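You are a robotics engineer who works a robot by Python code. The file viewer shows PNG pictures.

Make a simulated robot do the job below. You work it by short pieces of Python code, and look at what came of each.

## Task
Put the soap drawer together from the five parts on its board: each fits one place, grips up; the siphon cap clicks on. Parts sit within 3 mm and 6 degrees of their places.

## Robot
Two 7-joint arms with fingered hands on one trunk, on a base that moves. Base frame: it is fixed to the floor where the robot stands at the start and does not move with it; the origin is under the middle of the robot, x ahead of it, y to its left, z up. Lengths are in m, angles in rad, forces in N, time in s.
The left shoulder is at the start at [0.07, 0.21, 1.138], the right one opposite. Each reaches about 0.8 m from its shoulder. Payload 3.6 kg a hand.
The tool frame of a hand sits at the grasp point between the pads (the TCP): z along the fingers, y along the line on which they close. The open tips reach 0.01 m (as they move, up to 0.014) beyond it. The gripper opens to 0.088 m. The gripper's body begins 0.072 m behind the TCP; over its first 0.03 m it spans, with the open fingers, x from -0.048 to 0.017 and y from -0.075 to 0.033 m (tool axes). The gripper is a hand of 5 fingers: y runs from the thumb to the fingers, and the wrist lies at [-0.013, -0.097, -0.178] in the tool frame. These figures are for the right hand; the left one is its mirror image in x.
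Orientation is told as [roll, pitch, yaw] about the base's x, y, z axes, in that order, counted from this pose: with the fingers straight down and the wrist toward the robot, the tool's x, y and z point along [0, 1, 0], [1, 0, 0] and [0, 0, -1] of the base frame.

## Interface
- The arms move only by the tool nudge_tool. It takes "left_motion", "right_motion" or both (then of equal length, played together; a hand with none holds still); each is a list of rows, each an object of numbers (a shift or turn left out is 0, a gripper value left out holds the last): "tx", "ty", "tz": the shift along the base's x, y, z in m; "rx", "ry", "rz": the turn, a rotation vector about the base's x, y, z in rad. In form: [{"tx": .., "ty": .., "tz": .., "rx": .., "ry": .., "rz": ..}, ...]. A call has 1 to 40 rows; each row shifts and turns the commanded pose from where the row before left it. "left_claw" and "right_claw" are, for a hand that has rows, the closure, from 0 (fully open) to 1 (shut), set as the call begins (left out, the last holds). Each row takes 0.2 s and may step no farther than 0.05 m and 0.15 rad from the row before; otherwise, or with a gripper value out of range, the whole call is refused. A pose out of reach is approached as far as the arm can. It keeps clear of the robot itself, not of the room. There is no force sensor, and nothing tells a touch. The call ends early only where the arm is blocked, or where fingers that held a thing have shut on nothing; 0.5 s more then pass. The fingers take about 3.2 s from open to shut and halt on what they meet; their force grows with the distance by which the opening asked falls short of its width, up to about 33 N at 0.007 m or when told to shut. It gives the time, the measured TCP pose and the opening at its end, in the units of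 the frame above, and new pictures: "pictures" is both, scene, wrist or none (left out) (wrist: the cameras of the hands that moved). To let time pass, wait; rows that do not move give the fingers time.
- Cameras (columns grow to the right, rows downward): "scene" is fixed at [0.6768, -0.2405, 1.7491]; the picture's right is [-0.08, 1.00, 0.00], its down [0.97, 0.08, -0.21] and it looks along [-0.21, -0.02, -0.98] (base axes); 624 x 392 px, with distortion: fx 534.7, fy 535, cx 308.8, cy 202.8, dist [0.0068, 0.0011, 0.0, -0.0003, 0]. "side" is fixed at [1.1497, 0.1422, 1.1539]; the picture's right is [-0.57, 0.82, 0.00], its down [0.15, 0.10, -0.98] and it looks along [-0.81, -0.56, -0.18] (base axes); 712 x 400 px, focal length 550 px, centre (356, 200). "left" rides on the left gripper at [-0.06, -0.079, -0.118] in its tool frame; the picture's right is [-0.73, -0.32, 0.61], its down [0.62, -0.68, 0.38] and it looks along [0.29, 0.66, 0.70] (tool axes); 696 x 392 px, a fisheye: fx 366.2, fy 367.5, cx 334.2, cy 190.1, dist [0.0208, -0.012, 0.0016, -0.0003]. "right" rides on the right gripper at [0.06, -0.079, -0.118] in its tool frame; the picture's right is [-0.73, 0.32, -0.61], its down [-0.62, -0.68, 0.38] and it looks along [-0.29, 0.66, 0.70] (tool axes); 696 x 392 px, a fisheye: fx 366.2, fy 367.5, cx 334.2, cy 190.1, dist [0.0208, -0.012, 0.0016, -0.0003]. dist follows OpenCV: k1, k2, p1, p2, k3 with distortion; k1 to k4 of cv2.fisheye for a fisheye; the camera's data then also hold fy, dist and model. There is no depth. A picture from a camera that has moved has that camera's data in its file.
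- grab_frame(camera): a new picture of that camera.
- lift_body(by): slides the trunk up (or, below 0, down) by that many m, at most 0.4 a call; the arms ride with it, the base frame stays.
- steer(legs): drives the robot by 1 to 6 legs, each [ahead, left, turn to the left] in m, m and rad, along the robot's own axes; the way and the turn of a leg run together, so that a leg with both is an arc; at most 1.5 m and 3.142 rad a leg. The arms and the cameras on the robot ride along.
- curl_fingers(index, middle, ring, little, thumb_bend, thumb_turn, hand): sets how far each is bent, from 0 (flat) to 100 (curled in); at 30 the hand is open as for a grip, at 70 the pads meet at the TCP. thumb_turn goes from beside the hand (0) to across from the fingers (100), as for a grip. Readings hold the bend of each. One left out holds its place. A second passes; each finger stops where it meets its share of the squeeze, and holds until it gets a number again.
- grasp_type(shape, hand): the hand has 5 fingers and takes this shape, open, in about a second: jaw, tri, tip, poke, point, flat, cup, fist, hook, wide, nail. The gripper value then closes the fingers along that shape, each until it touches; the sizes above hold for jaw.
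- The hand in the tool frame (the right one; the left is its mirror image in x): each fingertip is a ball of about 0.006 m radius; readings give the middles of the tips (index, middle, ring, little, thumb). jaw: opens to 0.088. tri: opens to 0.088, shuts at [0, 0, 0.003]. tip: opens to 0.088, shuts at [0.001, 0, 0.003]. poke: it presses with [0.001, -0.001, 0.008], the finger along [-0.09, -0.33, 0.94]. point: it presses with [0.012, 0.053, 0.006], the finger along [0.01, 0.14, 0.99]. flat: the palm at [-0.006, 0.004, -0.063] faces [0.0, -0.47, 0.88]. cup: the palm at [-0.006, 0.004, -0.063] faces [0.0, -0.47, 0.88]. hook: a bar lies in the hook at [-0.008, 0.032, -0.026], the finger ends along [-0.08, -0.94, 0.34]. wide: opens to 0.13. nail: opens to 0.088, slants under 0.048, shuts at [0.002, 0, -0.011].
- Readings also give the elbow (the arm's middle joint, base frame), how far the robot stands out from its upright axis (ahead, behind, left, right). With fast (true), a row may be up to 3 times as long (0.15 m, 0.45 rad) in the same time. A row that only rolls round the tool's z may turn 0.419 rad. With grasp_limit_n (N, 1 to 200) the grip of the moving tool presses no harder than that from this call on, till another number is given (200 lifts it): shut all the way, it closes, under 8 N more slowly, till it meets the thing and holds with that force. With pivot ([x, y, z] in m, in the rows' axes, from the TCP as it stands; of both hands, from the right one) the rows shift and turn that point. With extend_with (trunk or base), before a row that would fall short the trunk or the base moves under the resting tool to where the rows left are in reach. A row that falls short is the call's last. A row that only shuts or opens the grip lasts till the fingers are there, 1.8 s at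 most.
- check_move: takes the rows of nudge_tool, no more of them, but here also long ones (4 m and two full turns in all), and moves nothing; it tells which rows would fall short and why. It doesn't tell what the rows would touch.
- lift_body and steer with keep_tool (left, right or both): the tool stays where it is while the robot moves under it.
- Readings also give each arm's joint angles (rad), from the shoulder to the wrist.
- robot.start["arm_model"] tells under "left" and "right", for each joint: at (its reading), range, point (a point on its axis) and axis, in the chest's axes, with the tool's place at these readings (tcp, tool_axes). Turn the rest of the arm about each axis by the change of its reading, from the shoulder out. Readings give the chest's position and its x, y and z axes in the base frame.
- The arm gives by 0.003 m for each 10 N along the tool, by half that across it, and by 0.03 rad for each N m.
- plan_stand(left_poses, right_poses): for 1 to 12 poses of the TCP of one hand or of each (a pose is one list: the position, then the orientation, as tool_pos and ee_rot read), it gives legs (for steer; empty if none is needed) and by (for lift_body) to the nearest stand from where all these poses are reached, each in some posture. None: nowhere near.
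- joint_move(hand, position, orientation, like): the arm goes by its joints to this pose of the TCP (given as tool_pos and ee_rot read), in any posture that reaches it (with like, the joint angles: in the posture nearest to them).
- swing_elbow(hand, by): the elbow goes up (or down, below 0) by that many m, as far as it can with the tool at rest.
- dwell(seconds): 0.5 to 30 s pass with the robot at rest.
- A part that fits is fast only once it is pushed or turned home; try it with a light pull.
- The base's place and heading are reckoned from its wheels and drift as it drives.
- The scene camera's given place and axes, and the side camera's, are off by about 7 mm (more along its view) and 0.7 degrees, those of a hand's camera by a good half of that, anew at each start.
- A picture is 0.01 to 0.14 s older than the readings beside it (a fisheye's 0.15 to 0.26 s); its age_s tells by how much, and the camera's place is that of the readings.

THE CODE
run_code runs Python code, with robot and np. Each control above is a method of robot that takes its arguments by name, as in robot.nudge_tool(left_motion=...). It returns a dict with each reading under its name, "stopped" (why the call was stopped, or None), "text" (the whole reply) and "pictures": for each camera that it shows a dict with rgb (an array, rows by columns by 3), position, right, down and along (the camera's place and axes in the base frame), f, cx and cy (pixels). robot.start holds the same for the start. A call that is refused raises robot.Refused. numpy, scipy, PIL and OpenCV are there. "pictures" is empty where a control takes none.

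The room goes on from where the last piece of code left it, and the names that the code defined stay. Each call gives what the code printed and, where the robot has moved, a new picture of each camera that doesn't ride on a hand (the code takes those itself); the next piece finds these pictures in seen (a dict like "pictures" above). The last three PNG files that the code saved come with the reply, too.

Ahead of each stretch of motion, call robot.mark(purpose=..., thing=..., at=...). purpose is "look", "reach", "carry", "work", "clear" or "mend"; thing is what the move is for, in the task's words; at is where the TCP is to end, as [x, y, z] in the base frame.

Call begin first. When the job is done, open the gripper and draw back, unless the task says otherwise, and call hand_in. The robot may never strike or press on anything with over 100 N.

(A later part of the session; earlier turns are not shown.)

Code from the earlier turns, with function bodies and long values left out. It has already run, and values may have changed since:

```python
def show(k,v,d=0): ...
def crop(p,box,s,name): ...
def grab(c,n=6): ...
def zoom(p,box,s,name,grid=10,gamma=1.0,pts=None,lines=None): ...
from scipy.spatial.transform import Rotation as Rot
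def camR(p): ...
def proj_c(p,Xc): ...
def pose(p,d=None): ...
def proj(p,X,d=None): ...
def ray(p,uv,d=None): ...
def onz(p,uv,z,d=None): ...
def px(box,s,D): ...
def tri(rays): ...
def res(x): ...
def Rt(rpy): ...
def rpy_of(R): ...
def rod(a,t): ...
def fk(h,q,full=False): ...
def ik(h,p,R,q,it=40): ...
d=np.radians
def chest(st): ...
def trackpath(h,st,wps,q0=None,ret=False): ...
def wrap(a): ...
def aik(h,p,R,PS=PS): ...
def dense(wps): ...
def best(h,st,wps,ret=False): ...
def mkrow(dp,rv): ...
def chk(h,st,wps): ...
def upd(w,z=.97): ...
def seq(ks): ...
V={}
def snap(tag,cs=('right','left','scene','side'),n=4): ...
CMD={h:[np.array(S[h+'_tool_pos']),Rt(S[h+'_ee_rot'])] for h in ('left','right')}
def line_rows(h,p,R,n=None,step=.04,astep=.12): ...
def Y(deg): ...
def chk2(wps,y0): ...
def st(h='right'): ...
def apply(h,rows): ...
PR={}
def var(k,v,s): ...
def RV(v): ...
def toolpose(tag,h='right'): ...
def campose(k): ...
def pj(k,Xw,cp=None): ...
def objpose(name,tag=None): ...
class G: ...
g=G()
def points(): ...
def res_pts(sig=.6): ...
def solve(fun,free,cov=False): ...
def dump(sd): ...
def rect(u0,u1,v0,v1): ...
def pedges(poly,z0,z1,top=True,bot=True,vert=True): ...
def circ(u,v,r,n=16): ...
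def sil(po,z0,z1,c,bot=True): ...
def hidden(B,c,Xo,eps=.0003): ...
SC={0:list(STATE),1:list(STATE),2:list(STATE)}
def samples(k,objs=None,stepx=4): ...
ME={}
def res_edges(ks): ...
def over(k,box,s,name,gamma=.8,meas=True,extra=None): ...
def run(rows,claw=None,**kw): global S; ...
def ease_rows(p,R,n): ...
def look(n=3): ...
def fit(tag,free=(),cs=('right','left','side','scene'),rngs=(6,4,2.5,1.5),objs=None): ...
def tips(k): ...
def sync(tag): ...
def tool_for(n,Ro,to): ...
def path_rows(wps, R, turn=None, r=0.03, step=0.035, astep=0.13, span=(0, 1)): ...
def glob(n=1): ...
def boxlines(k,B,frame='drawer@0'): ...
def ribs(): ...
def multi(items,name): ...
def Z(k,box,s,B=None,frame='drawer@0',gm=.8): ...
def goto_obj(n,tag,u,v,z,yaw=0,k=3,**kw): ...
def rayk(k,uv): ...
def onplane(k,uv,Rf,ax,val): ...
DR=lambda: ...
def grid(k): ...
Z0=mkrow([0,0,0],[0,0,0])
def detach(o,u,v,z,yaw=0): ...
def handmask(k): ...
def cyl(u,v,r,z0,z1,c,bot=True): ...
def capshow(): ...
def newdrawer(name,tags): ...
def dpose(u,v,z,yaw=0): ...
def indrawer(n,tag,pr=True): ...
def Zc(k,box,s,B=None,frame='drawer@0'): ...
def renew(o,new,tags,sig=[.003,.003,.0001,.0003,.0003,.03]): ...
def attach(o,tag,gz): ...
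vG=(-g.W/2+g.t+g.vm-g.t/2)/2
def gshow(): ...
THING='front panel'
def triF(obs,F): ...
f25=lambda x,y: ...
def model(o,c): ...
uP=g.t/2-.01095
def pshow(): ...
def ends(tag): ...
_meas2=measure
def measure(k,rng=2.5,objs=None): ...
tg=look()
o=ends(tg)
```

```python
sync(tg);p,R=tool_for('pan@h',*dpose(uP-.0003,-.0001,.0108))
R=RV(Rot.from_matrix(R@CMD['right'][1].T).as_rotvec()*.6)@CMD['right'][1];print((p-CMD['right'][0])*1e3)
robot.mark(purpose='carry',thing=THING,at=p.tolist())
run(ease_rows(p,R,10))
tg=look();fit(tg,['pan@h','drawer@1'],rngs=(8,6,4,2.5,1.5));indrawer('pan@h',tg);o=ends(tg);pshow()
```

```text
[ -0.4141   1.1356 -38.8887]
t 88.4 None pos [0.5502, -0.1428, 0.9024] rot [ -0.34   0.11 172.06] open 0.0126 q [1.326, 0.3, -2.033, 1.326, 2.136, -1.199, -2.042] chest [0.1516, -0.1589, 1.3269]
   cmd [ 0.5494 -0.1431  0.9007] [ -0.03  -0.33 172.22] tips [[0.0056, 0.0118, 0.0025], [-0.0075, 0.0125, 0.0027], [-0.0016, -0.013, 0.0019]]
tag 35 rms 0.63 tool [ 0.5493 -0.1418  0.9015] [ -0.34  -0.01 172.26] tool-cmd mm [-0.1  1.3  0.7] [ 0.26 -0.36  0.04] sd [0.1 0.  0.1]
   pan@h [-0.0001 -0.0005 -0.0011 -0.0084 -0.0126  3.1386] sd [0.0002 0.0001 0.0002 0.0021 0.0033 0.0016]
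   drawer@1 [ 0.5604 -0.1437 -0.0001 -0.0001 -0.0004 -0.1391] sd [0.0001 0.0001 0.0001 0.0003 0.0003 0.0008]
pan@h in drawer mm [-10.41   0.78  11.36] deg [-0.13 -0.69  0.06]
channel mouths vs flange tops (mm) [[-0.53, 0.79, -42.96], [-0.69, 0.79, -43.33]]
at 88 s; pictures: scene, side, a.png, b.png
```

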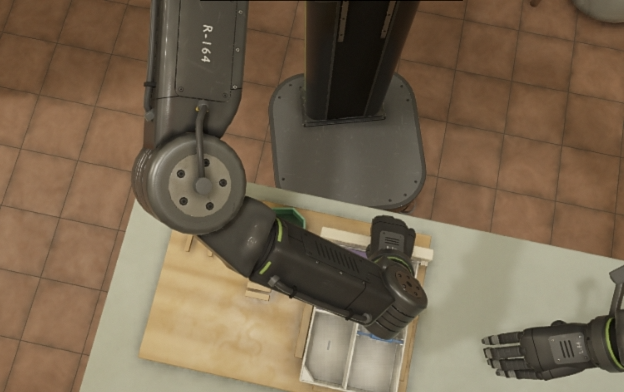

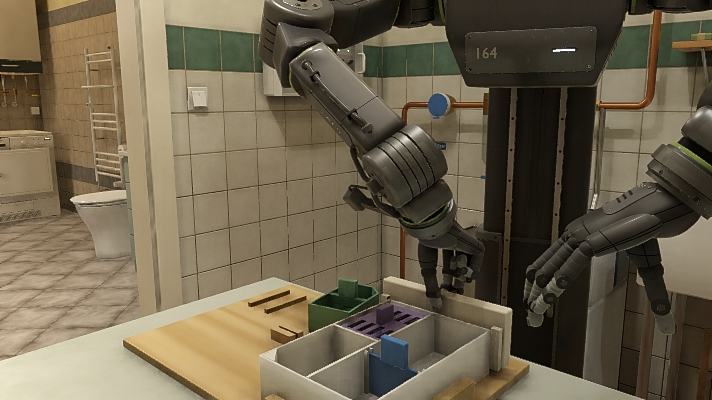

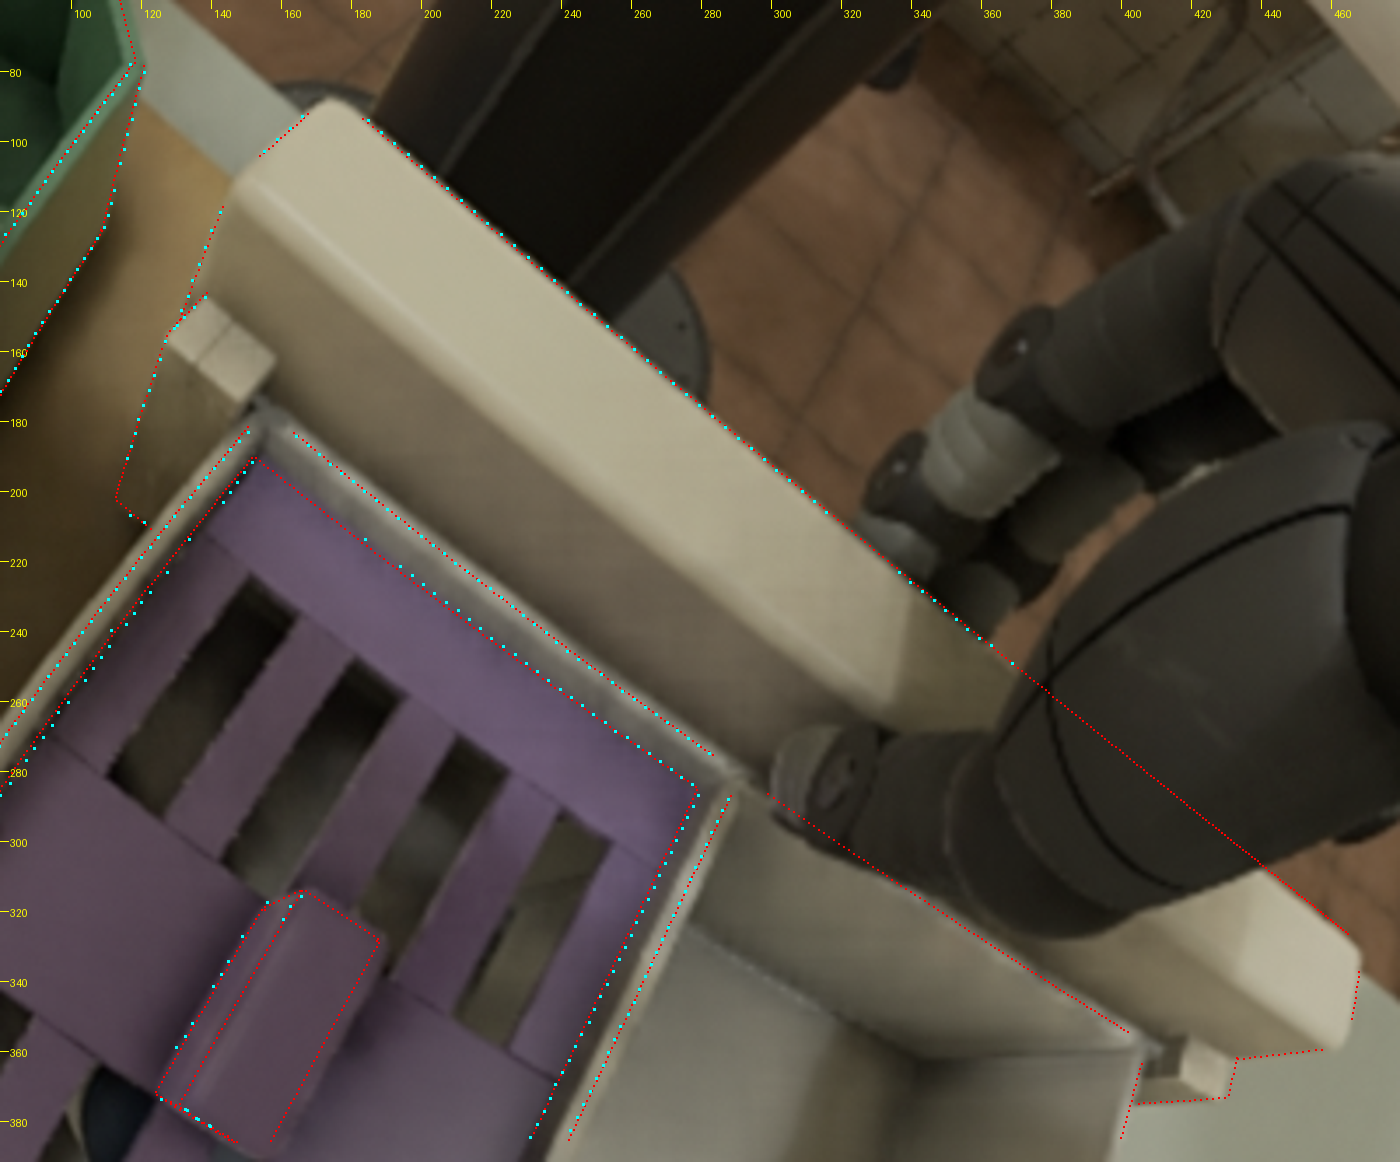

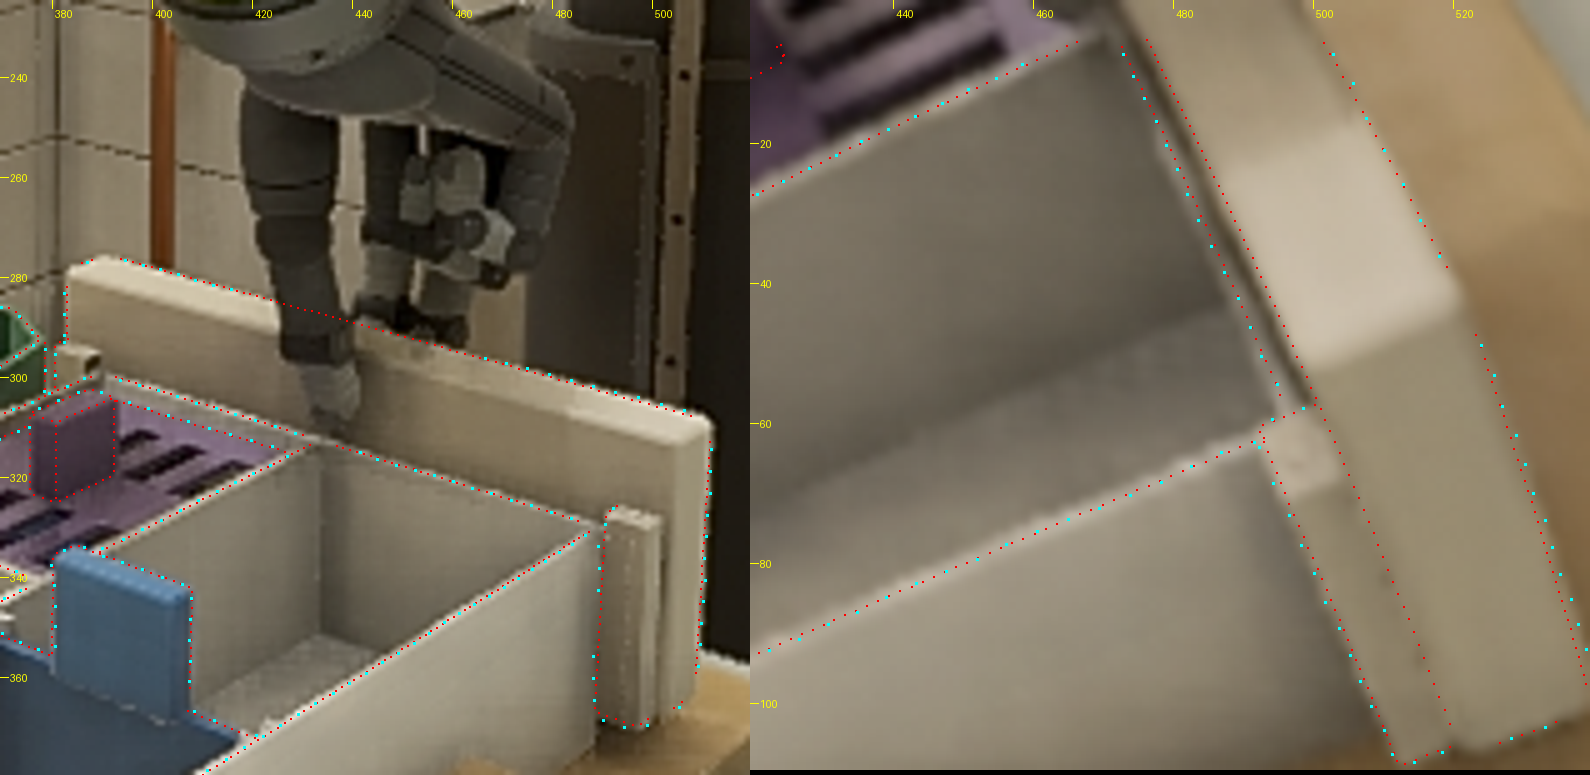

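```python
p0=CMD['right'][0].copy()
robot.mark(purpose='clear',thing=THING,at=[p0[0],p0[1],.94])
run([mkrow([0,0,-.001],[0,0,0])]+[Z0]*2,claw=.68)
detach('pan',uP,0,.0107)
THING='green cup';pc=objpose('cup@1')[1];yc=np.degrees(PR['cup@1'][5]);p=pc+[0,0,.085]
rows=path_rows([[p0[0],p0[1],.952],[p[0],p[1],.952],p],Y(yc),r=.025,span=(.2,.9))
uC=(g.uc+g.t/2+g.L-g.t)/2;pe=dpose(uC,vG,.064)[1]
extra=[mkrow([0,0,-.027],[0,0,0]),mkrow([0,0,.1],[0,0,0])]+[mkrow(np.r_[(pe-p)[:2],0]/4,[0,0,d(-8-yc)/4])]*4+[mkrow([0,0,-.095],[0,0,0])]
ck=robot.check_move(right_motion=rows+extra)['text'];print(len(rows),ck)
assert ck.startswith('every')
robot.mark(purpose='reach',thing=THING,at=p.tolist())
run(rows)
tg=look();fit(tg,['pan@p','drawer@1','cup@1']);indrawer('pan@p',tg)
over((tg,'right'),(0,0,696,392),2.2,'a.png',.7)
```

```text
t 89.7 None pos [0.5509, -0.1419, 0.9014] rot [ -0.4    0.11 172.23] open 0.0268 q [1.323, 0.298, -2.032, 1.318, 2.136, -1.199, -2.046] chest [0.1516, -0.1588, 1.3269]
   cmd [ 0.5494 -0.1431  0.8997] [ -0.03  -0.33 172.22] tips [[0.007, 0.0201, 0.0037], [-0.0076, 0.0192, 0.0027], [0.0001, -0.0213, 0.0029]]
12 every row is in reach
right fingertips at the last pose, as now bent (base frame): [[0.739, -0.199, 0.893], [0.737, -0.213, 0.893], [0.711, -0.223, 0.946], [0.708, -0.233, 0.95], [0.698, -0.2, 0.893]]
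t 92.7 None pos [0.5505, -0.2863, 0.918] rot [  -0.23    0.34 -175.44] open 0.0273 q [1.443, 0.641, -2.149, 1.602, 2.016, -1.279, -2.288] chest [0.1536, -0.1591, 1.3282]
   cmd [ 0.5481 -0.2871  0.9172] [   0.      0.   -175.18] tips [[0.007, 0.0201, 0.0037], [-0.008, 0.0198, 0.0032], [0.0001, -0.0213, 0.0029]]
tag 36 rms 0.58 tool [ 0.5496 -0.2862  0.9182] [  -0.28    0.44 -175.47] tool-cmd mm [1.4 0.8 1. ] [ 0.32 -0.41 -0.29] sd [0.2 0.2 0.2]
   pan@p [ 0.5517 -0.1414  0.011  -0.0034 -0.042  -0.1329] sd [0.0002 0.0002 0.0002 0.0026 0.0033 0.0019]
   drawer@1 [ 0.5603 -0.1434  0.     -0.     -0.0002 -0.141 ] sd [0.0001 0.0002 0.0001 0.0003 0.0003 0.0012]
   cup@1 [ 0.5486 -0.2868  0.0001 -0.0001 -0.      3.2157] sd [0.0002 0.0002 0.0001 0.0003 0.0003 0.0022]
pan@p in drawer mm [-8.72  0.71 10.98] deg [-0.19 -2.39  0.47]
at 93 s; pictures: scene, side, a.png
```

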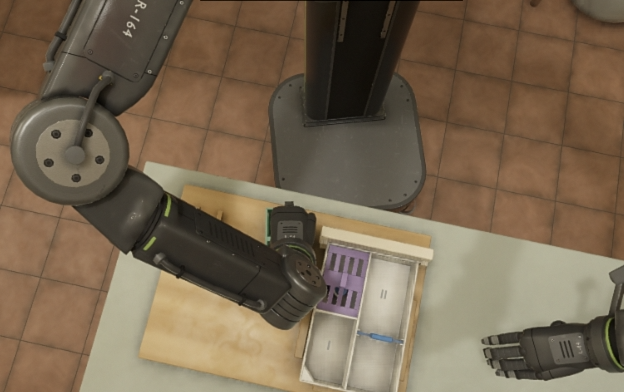

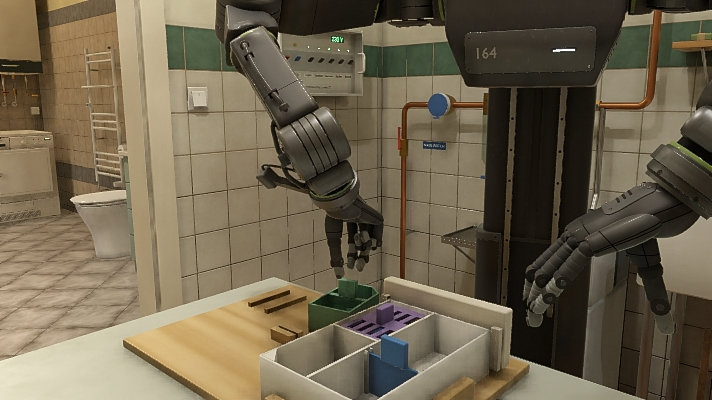

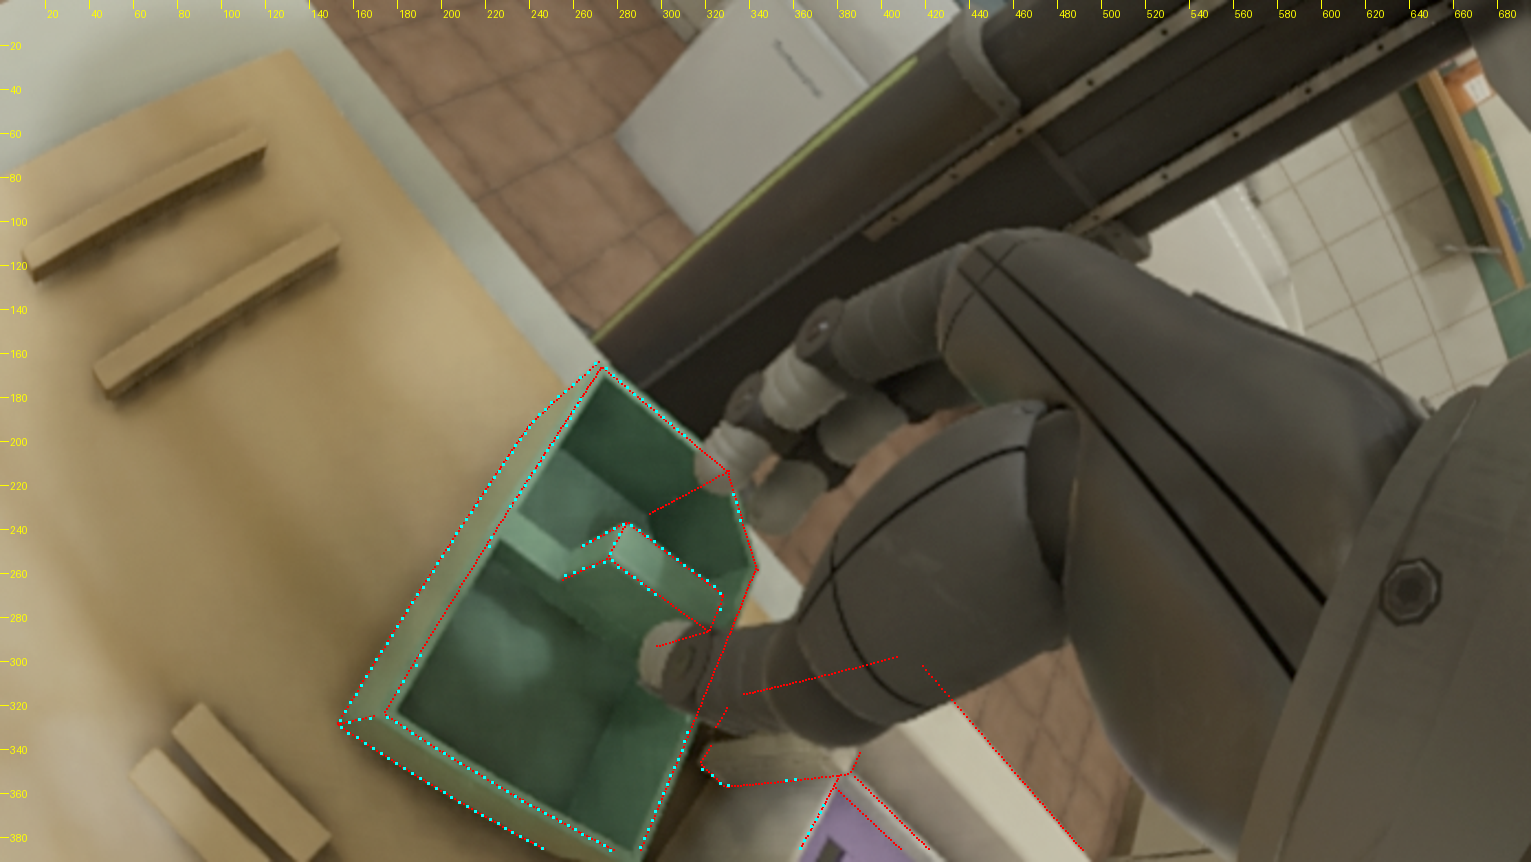

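```python
sync(tg);yc=np.degrees(PR['cup@1'][5]);p=objpose('cup@1')[1]+[0,0,.0598]
robot.mark(purpose='reach',thing=THING,at=p.tolist())
run(ease_rows(p,Y(yc),4),claw=.74)
tg=look();fit(tg,cs=('right',));sync(tg);err=p-CMD['right'][0];print(err)
if np.abs(err).max()<.0035:
    run([mkrow(err*.6*(np.abs(err)>.0008),[0,0,0])]+[Z0]*8,claw=1.0,grasp_limit_n=13)
    attach('cup',tg,.057)
    tg=look();fit(tg,['cup@h'],cs=('right','side','scene'),rngs=(8,6,4,2.5,1.5));print(objpose('cup@h',tg)[1],np.degrees(Rot.from_matrix(objpose('cup@h',tg)[0]).as_euler('xyz')))
multi([lambda n:over((tg,'right'),(130,100,450,392),3,n,.7),lambda n:over((tg,'side'),(295,250,400,340),6,n,.7)],'a.png')
```

```text
t 94.4 None pos [0.5478, -0.2865, 0.8917] rot [   0.29   -0.17 -175.5 ] open 0.0223 q [1.372, 0.6, -2.143, 1.517, 2.004, -1.265, -2.318] chest [0.1536, -0.159, 1.3282]
   cmd [ 0.5486 -0.2868  0.892 ] [   0.      0.   -175.75] tips [[0.0065, 0.017, 0.0028], [-0.0085, 0.0169, 0.0035], [0.0005, -0.0184, 0.0028]]
tag 37 rms 0.57 tool [ 0.5486 -0.286   0.8896] [   0.3    -0.08 -175.53] tool-cmd mm [-0.   0.9 -2.4] [-0.3   0.06  0.22] sd [0.1 0.1 0.1]
[ 0.     -0.0009  0.0024]
t 96.5 None pos [0.5497, -0.2868, 0.8922] rot [   0.29   -0.17 -175.5 ] open 0.0065 q [1.375, 0.606, -2.143, 1.525, 2.002, -1.267, -2.314] chest [0.1536, -0.1591, 1.3282]
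   cmd [ 0.5486 -0.2865  0.891 ] [   0.3    -0.08 -175.53] tips [[0.007, 0.0088, 0.0027], [-0.0073, 0.008, 0.0018], [0.0008, -0.0087, 0.0021]]
tag 38 rms 0.56 tool [ 0.5481 -0.2861  0.8917] [   0.17   -0.22 -175.37] tool-cmd mm [-0.5  0.4  0.7] [0.12 0.15 0.16] sd [0.2 0.2 0.2]
   cup@h [-0.0004  0.001  -0.0012 -0.0058  0.0154 -0.0659] sd [0.0001 0.0001 0.0001 0.002  0.0015 0.0011]
[ 0.5492 -0.287   0.8335] [  -0.1483    0.6757 -179.1505]
at 97 s; pictures: scene, side, a.png
```

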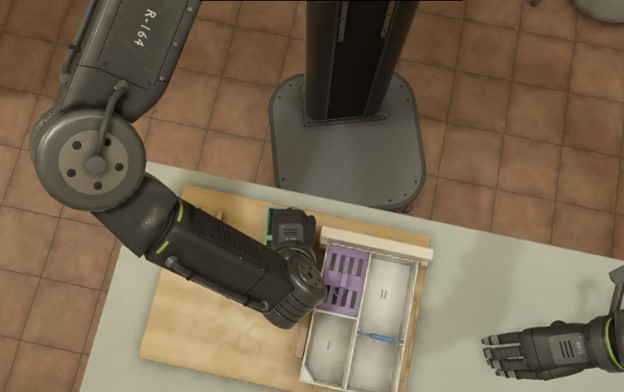

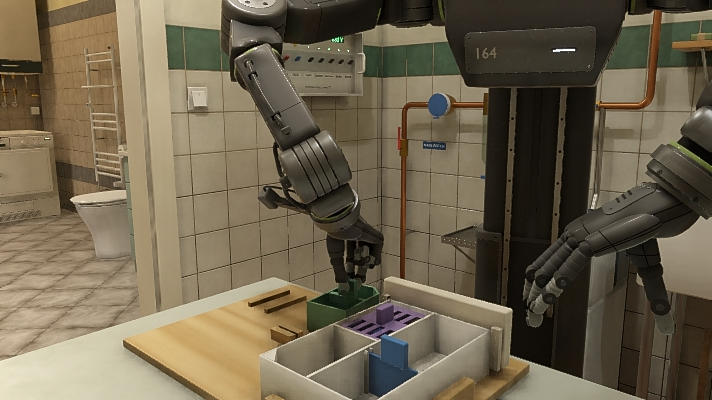

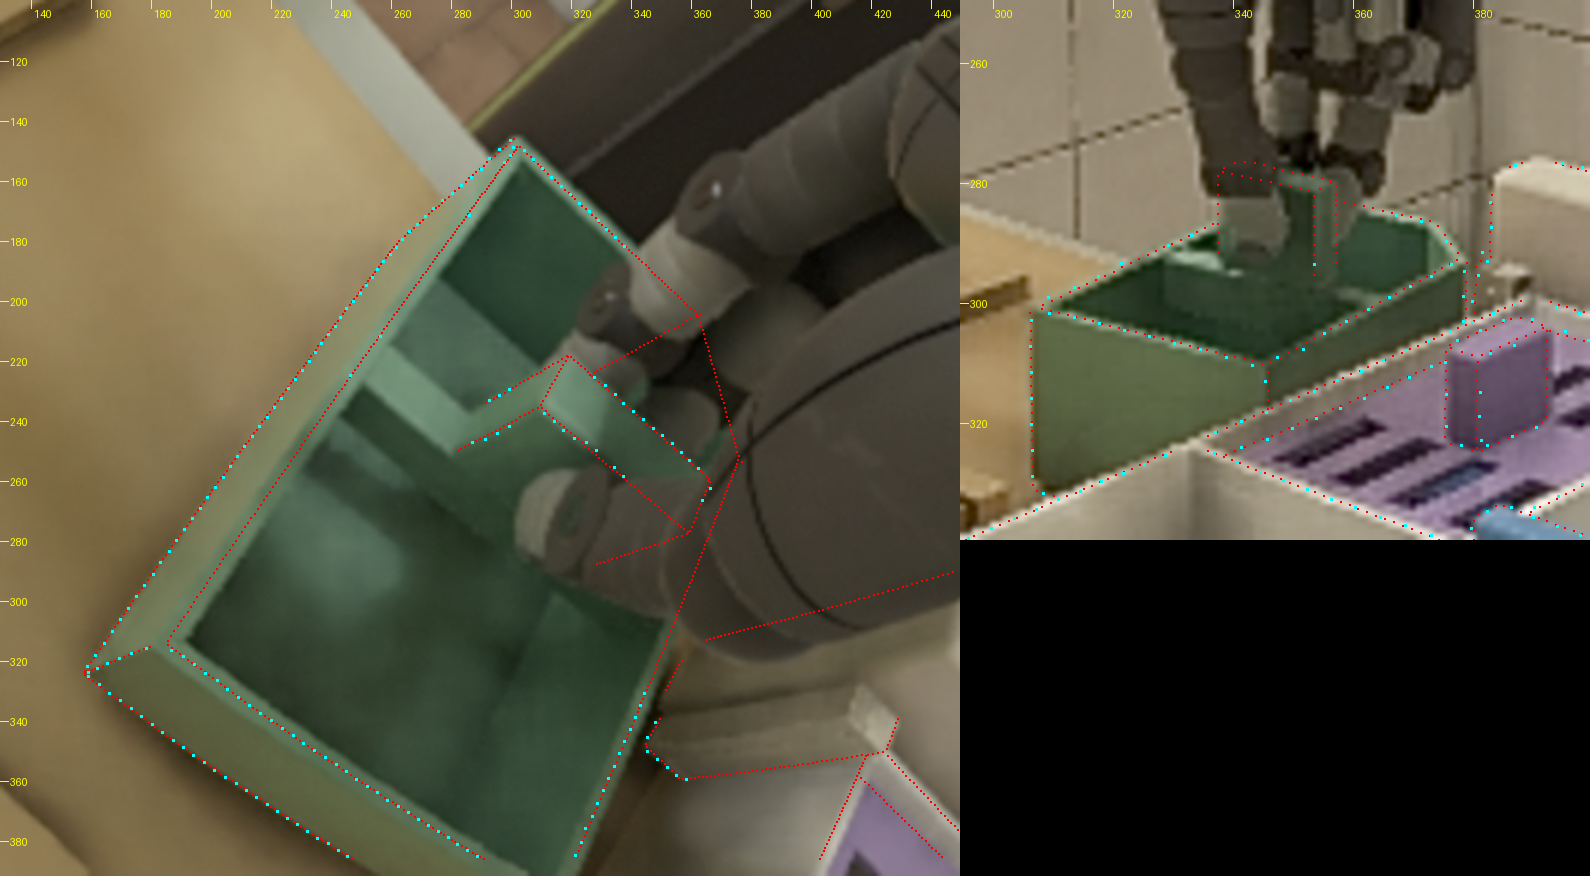

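```python
p,R=tool_for('cup@h',*dpose(uC,vG,g.H+.008));p0=CMD['right'][0].copy();print(p,np.degrees(rpy_of(R)))
rows=path_rows([[p0[0],p0[1]-.003,.987],[p[0],p[1],.987],p],R,turn=d(-188),r=.03,span=(.2,.97),step=.035,astep=.135)
ck=robot.check_move(right_motion=rows)['text'];print(len(rows),ck)
assert ck.startswith('every')
robot.mark(purpose='carry',thing=THING,at=p.tolist())
run(rows)
tg=look();fit(tg,['cup@h'],rngs=(10,8,6,4,2.5,1.5));fit(tg,['cup@h','drawer@1','pan@p','div@p','grate@p'],rngs=(2,1.5));indrawer('cup@h',tg);print(uC,vG)
def cshow():
    over((tg,'right'),(100,80,450,392),3.6,'a.png',.7);multi([lambda n:over((tg,'side'),(250,265,400,390),5.5,n,.8),lambda n:over((tg,'left'),(250,0,380,110),5.5,n,.8)],'b.png')
cshow()
```

```text
[ 0.7172 -0.2054  0.953 ] [ 0.2709 -0.9131 -4.3037]
33 every row is in reach
right fingertips at the last pose, as now bent (base frame): [[0.727, -0.2, 0.952], [0.724, -0.215, 0.952], [0.709, -0.226, 1.008], [0.708, -0.235, 1.013], [0.708, -0.205, 0.953]]
t 103.7 None pos [0.7168, -0.2062, 0.955] rot [ 0.06 -0.63 -4.53] open 0.0055 q [1.283, 0.63, -1.815, 1.723, 0.55, -1.197, 1.693] chest [0.1537, -0.159, 1.3287]
   cmd [ 0.7172 -0.2054  0.953 ] [ 0.27 -0.91 -4.3 ] tips [[0.007, 0.0088, 0.0027], [-0.0073, 0.008, 0.0018], [0.0005, -0.009, 0.0024]]
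tag 39 rms 0.63 tool [ 0.7167 -0.2058  0.9545] [ 0.07 -0.72 -4.41] tool-cmd mm [-0.5 -0.4  1.4] [-0.19  0.21 -0.11] sd [0.1 0.1 0.2]
   cup@h [-0.0004  0.0008 -0.0013 -0.0213  0.0385 -0.0271] sd [0.0001 0.0001 0.0001 0.0022 0.0017 0.0011]
tag 39 rms 0.58 tool [ 0.717  -0.2058  0.9545] [-0.02 -0.58 -4.44] tool-cmd mm [-0.1 -0.3  1.5] [-0.27  0.36 -0.14] sd [0.2 0.2 0.2]
   cup@h [-0.0004  0.0009 -0.0012 -0.0235  0.0377 -0.0268] sd [0.0001 0.0001 0.0002 0.0022 0.0017 0.0011]
   drawer@1 [ 0.5602 -0.1435  0.     -0.0001 -0.0001 -0.1409] sd [0.0001 0.0002 0.0001 0.0003 0.0003 0.0012]
   pan@p [ 0.5519 -0.1412  0.0113 -0.0028 -0.0391 -0.1332] sd [0.0003 0.0002 0.0002 0.0027 0.0036 0.0034]
   div@p [ 0.6943 -0.1269  0.005   0.0055 -0.0106 -0.142 ] sd [0.0002 0.0002 0.0001 0.0036 0.0021 0.0025]
   grate@p [ 0.6107 -0.1893  0.048   0.0303 -0.0094 -0.1422] sd [0.0002 0.0002 0.0002 0.0091 0.0054 0.0043]
cup@h in drawer mm [162.   -40.22  64.24] deg [-1.35  1.59  2.08]
0.16368346389684937 -0.038423115271161545
at 104 s; pictures: scene, side, a.png, b.png
```

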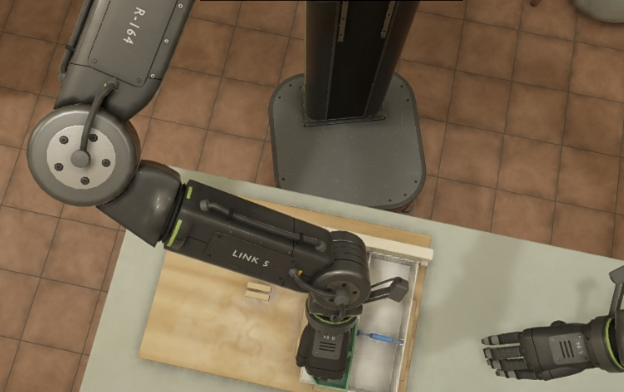

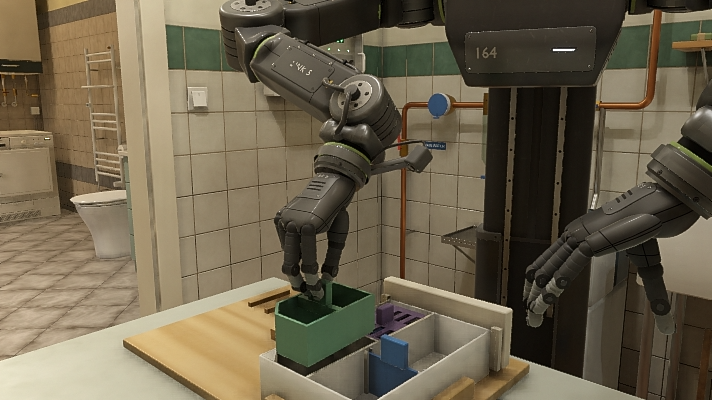

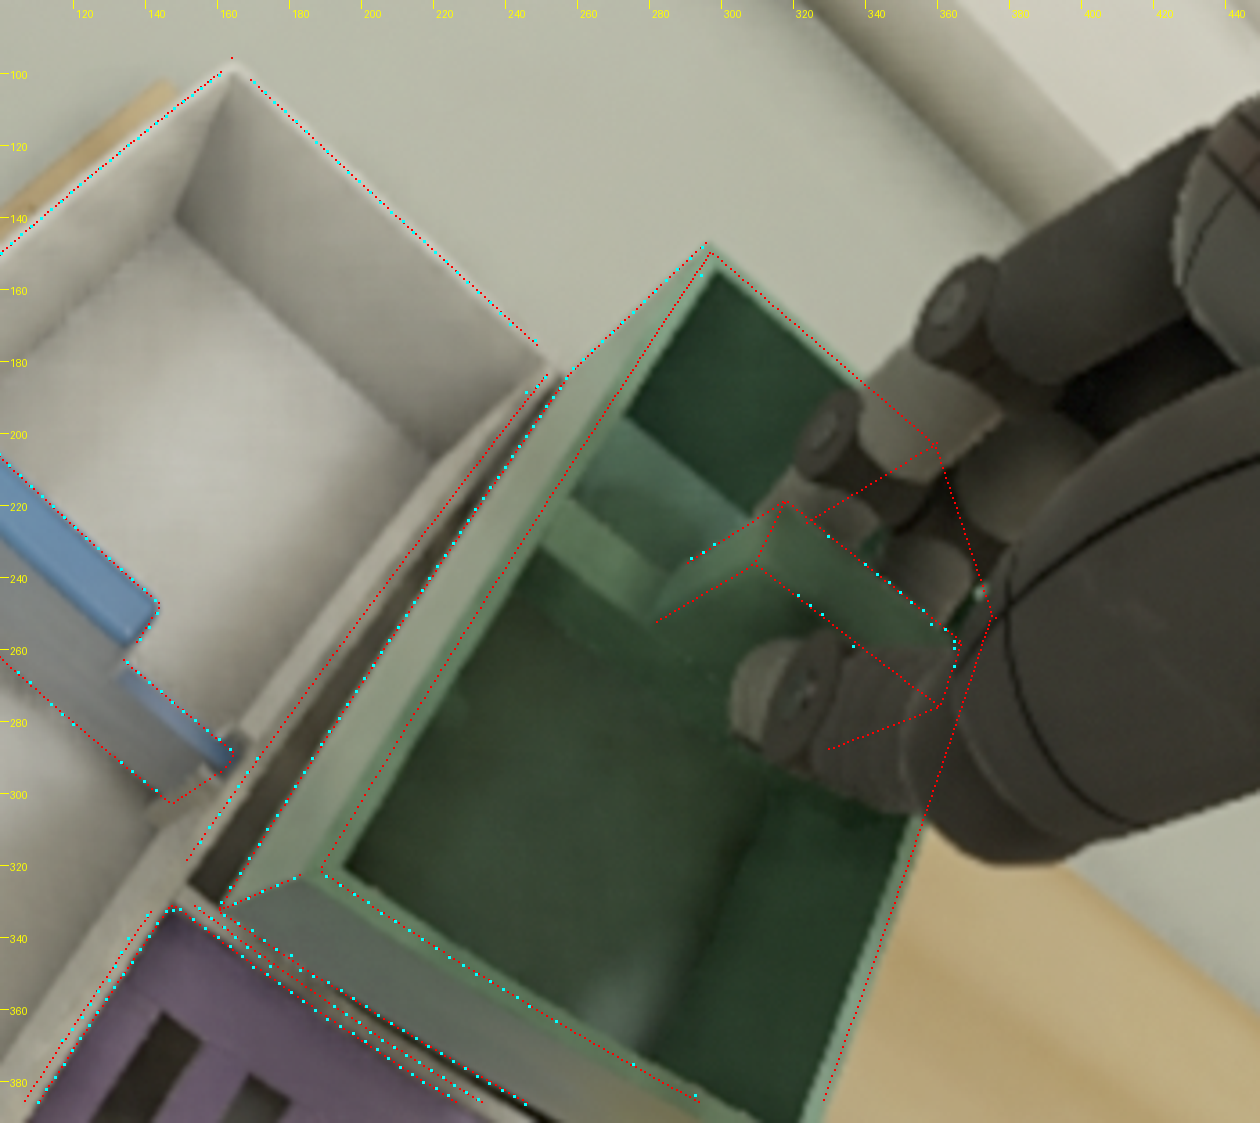

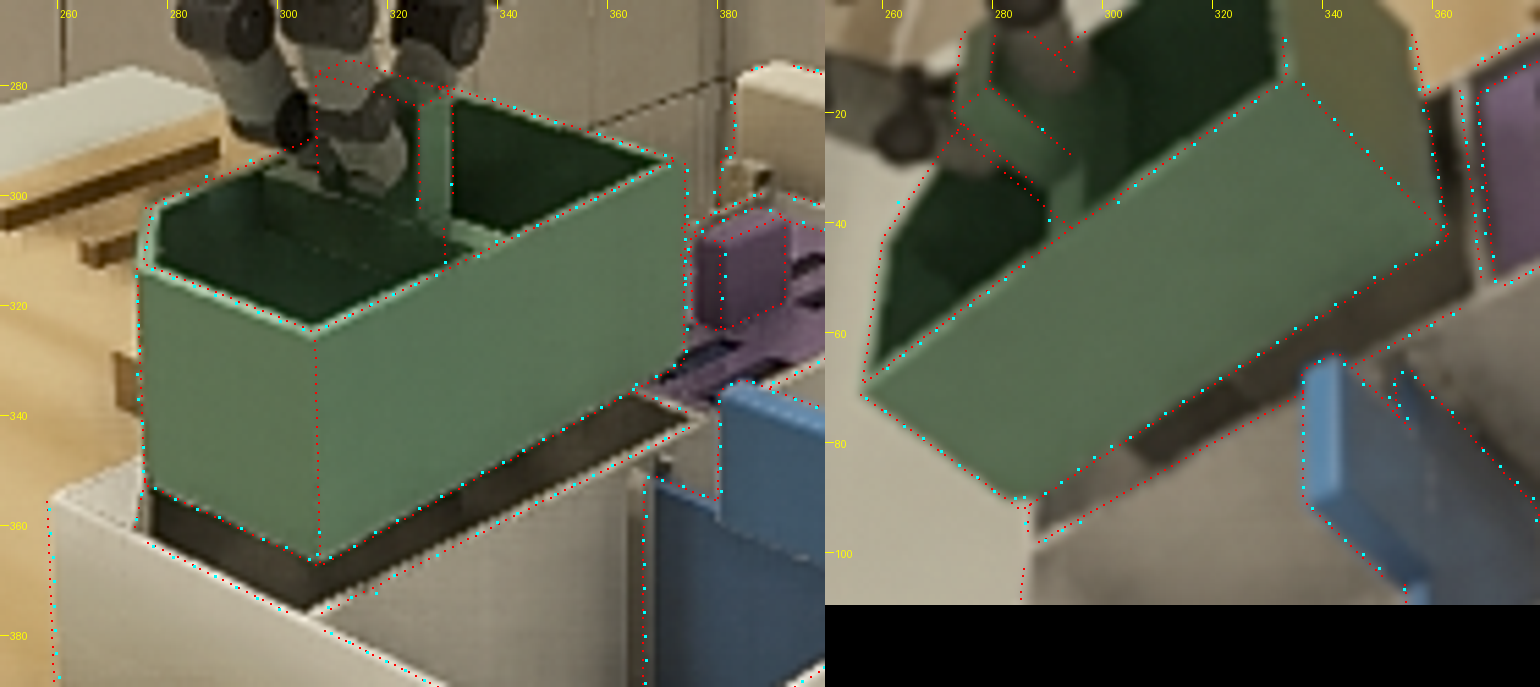

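```python
def gaps(tag,n='cup@h'):
    R,t=objpose(SC[tag][0]);Ro,to=objpose(n,tag);a,b,cc=g.cl/2,g.cw/2,g.cc
    Q=np.array([R.T@(Ro@[x,y,0]+to-t) for x,y in[(a,b),(-a,b),(-a,-b),(a-cc,-b),(a,-b+cc)]])
    o=dict(front=Q[:,0].min()-g.uc-g.t/2,back=g.L-g.t-Q[:,0].max(),left=g.vm-g.t/2-Q[:,1].max(),right=Q[:,1].min()+g.W/2-g.t,cham=((g.L-g.t-Q[:,0]+Q[:,1]+g.W/2-g.t).min()-g.ch)/1.414,low=Q[:,2].min()-g.H)
    o={k:round(float(v*1e3),2) for k,v in o.items()};print(o);return o
goto_obj('cup@h',tg,uC-.0003,vG-.0002,g.H+.003,k=4)
tg=look();fit(tg,['cup@h']);indrawer('cup@h',tg);o=gaps(tg);cshow()
```

```text
move mm [-0.2  0.2 -6.6] [ 1.14 -1.74 -2.09]
t 104.7 None pos [0.7159, -0.2048, 0.9493] rot [ 1.38 -2.35 -6.59] open 0.0055 q [1.253, 0.627, -1.812, 1.726, 0.489, -1.211, 1.763] chest [0.1537, -0.1589, 1.3287]
   cmd [ 0.7169 -0.2056  0.948 ] [ 1.29 -2.21 -6.56] tips [[0.007, 0.0088, 0.0027], [-0.0073, 0.008, 0.0018], [0.0005, -0.009, 0.0024]]
tag 40 rms 0.61 tool [ 0.7165 -0.2052  0.9477] [ 1.12 -2.31 -6.35] tool-cmd mm [-0.4  0.4 -0.2] [-0.18 -0.09  0.2 ] sd [0.1 0.1 0.2]
   cup@h [-0.0005  0.0002 -0.0011 -0.0096  0.0377 -0.0305] sd [0.0001 0.0001 0.0001 0.002  0.0016 0.0011]
cup@h in drawer mm [163.   -38.3   57.52] deg [ 0.64 -0.11  0.01]
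{'front': 0.79, 'back': 2.16, 'left': 0.99, 'right': 1.23, 'cham': 1.58, 'low': 2.42}
at 105 s; pictures: scene, side, a.png, b.png
```

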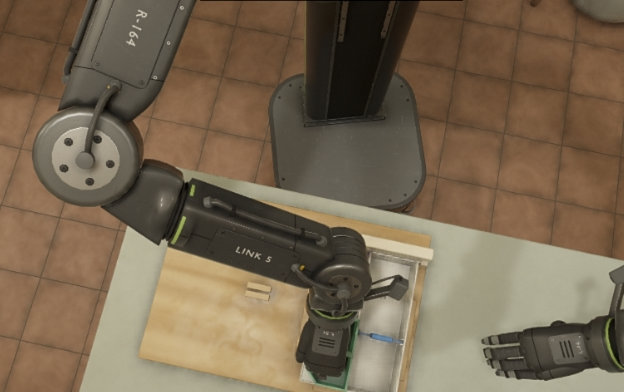

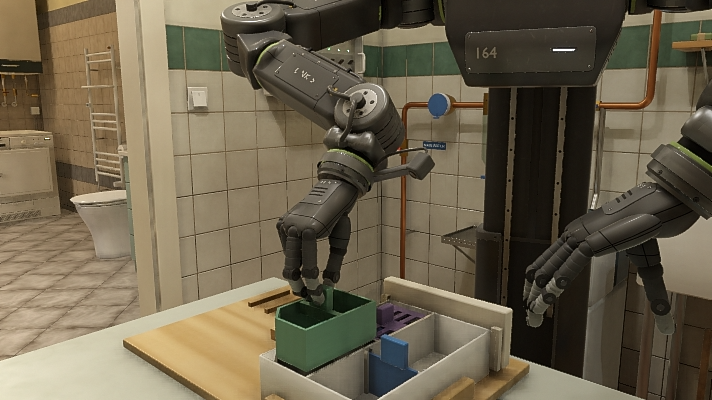

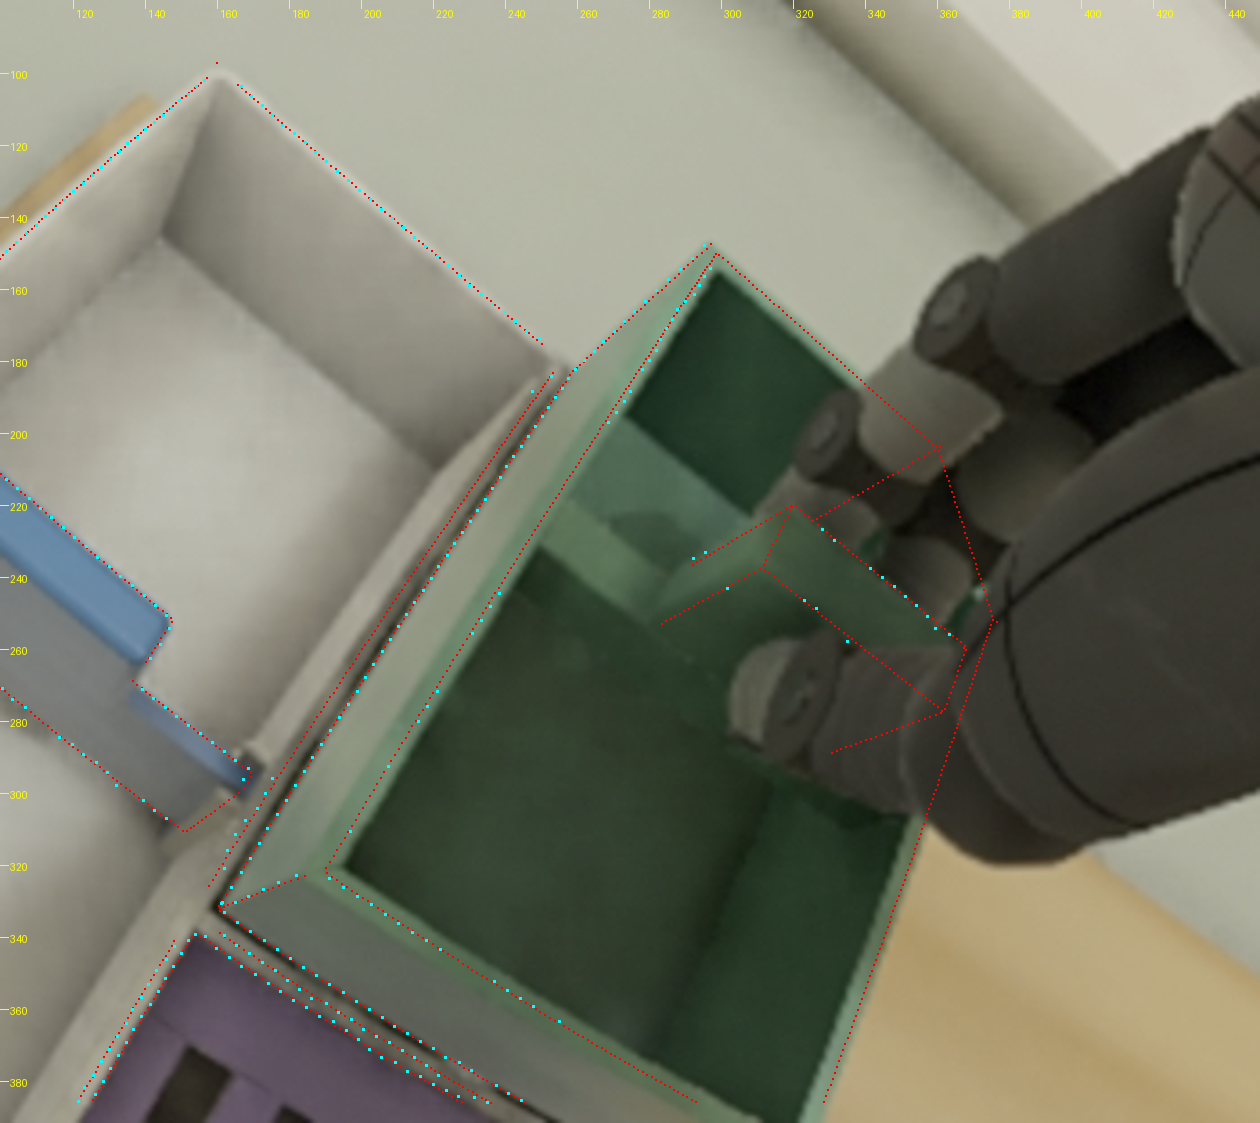

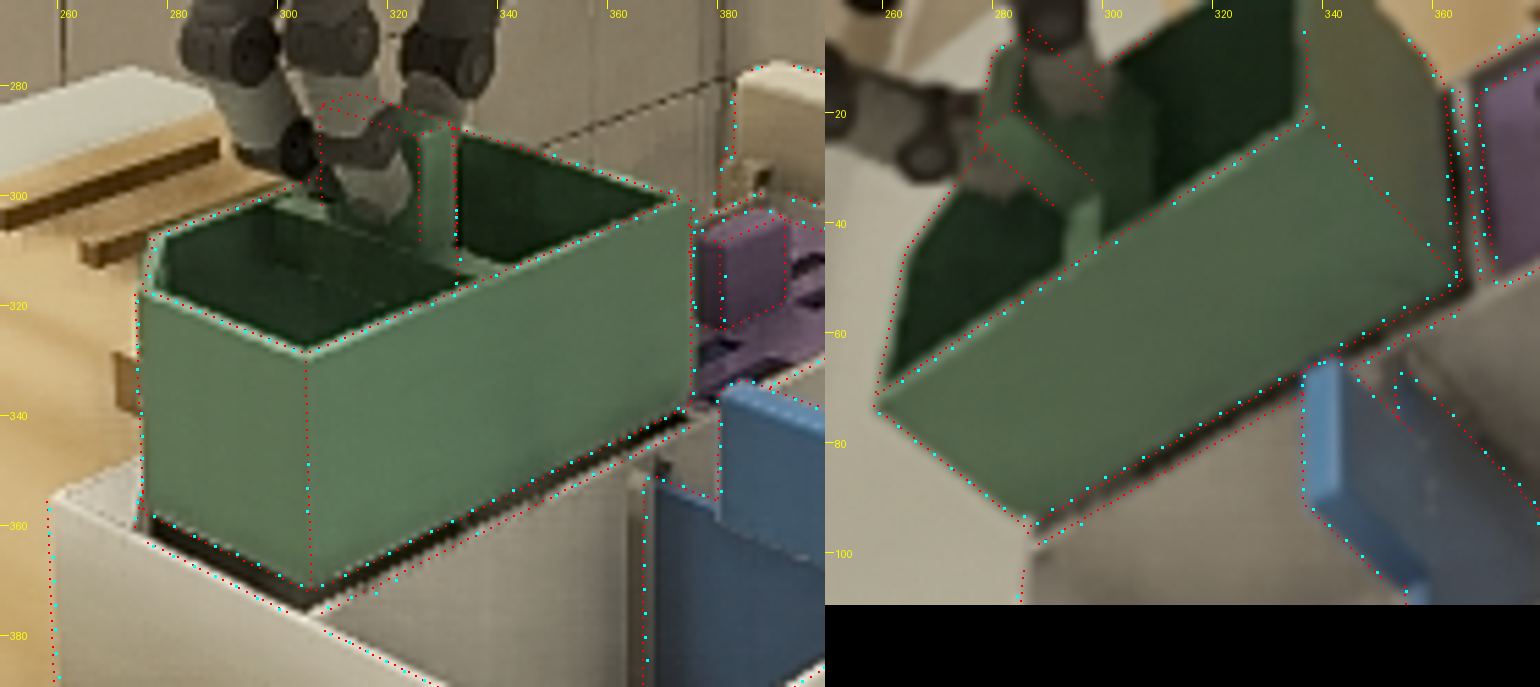

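```python
sync(tg)
robot.mark(purpose='carry',thing=THING,at=(CMD['right'][0]-[0,0,.053]).tolist())
run([mkrow([.0003,0,-.001],[0,0,0])]+[mkrow([0,0,-z],[0,0,0]) for z in (.002,.003,.004)])
tg=look();fit(tg,['cup@h']);p_,e_=indrawer('cup@h',tg);o=gaps(tg)
if p_[2]<g.H-.005 and np.abs(e_).max()<1.6:
    goto_obj('cup@h',tg,(uC+p_[0])/2,(vG+p_[1])/2,.0048,k=9)
    tg=look();fit(tg,['cup@h','drawer@1']);p_,e_=indrawer('cup@h',tg);o=gaps(tg)
cshow()
```

```text
t 105.8 None pos [0.7163, -0.2035, 0.9425] rot [ 1.38 -2.64 -6.53] open 0.0057 q [1.239, 0.618, -1.812, 1.705, 0.475, -1.203, 1.766] chest [0.1514, -0.159, 1.3259]
   cmd [ 0.7168 -0.2052  0.9377] [ 1.12 -2.31 -6.35] tips [[0.0075, 0.0074, 0.0032], [-0.0073, 0.008, 0.0018], [0.0005, -0.009, 0.0024]]
tag 41 rms 0.66 tool [ 0.7172 -0.2045  0.9419] [ 1.13 -2.53 -6.6 ] tool-cmd mm [0.4 0.6 4.2] [-0.02 -0.22 -0.25] sd [0.1 0.1 0.2]
   cup@h [-0.001   0.0003 -0.0007  0.0005  0.0399  0.0029] sd [0.0001 0.0001 0.0001 0.0022 0.0018 0.0012]
cup@h in drawer mm [163.26 -36.96  52.  ] deg [ 1.15 -0.25  1.68]
{'front': 0.11, 'back': 1.54, 'left': -1.84, 'right': 1.08, 'cham': 2.35, 'low': -3.51}
at 106 s; pictures: scene, side, a.png, b.png
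```

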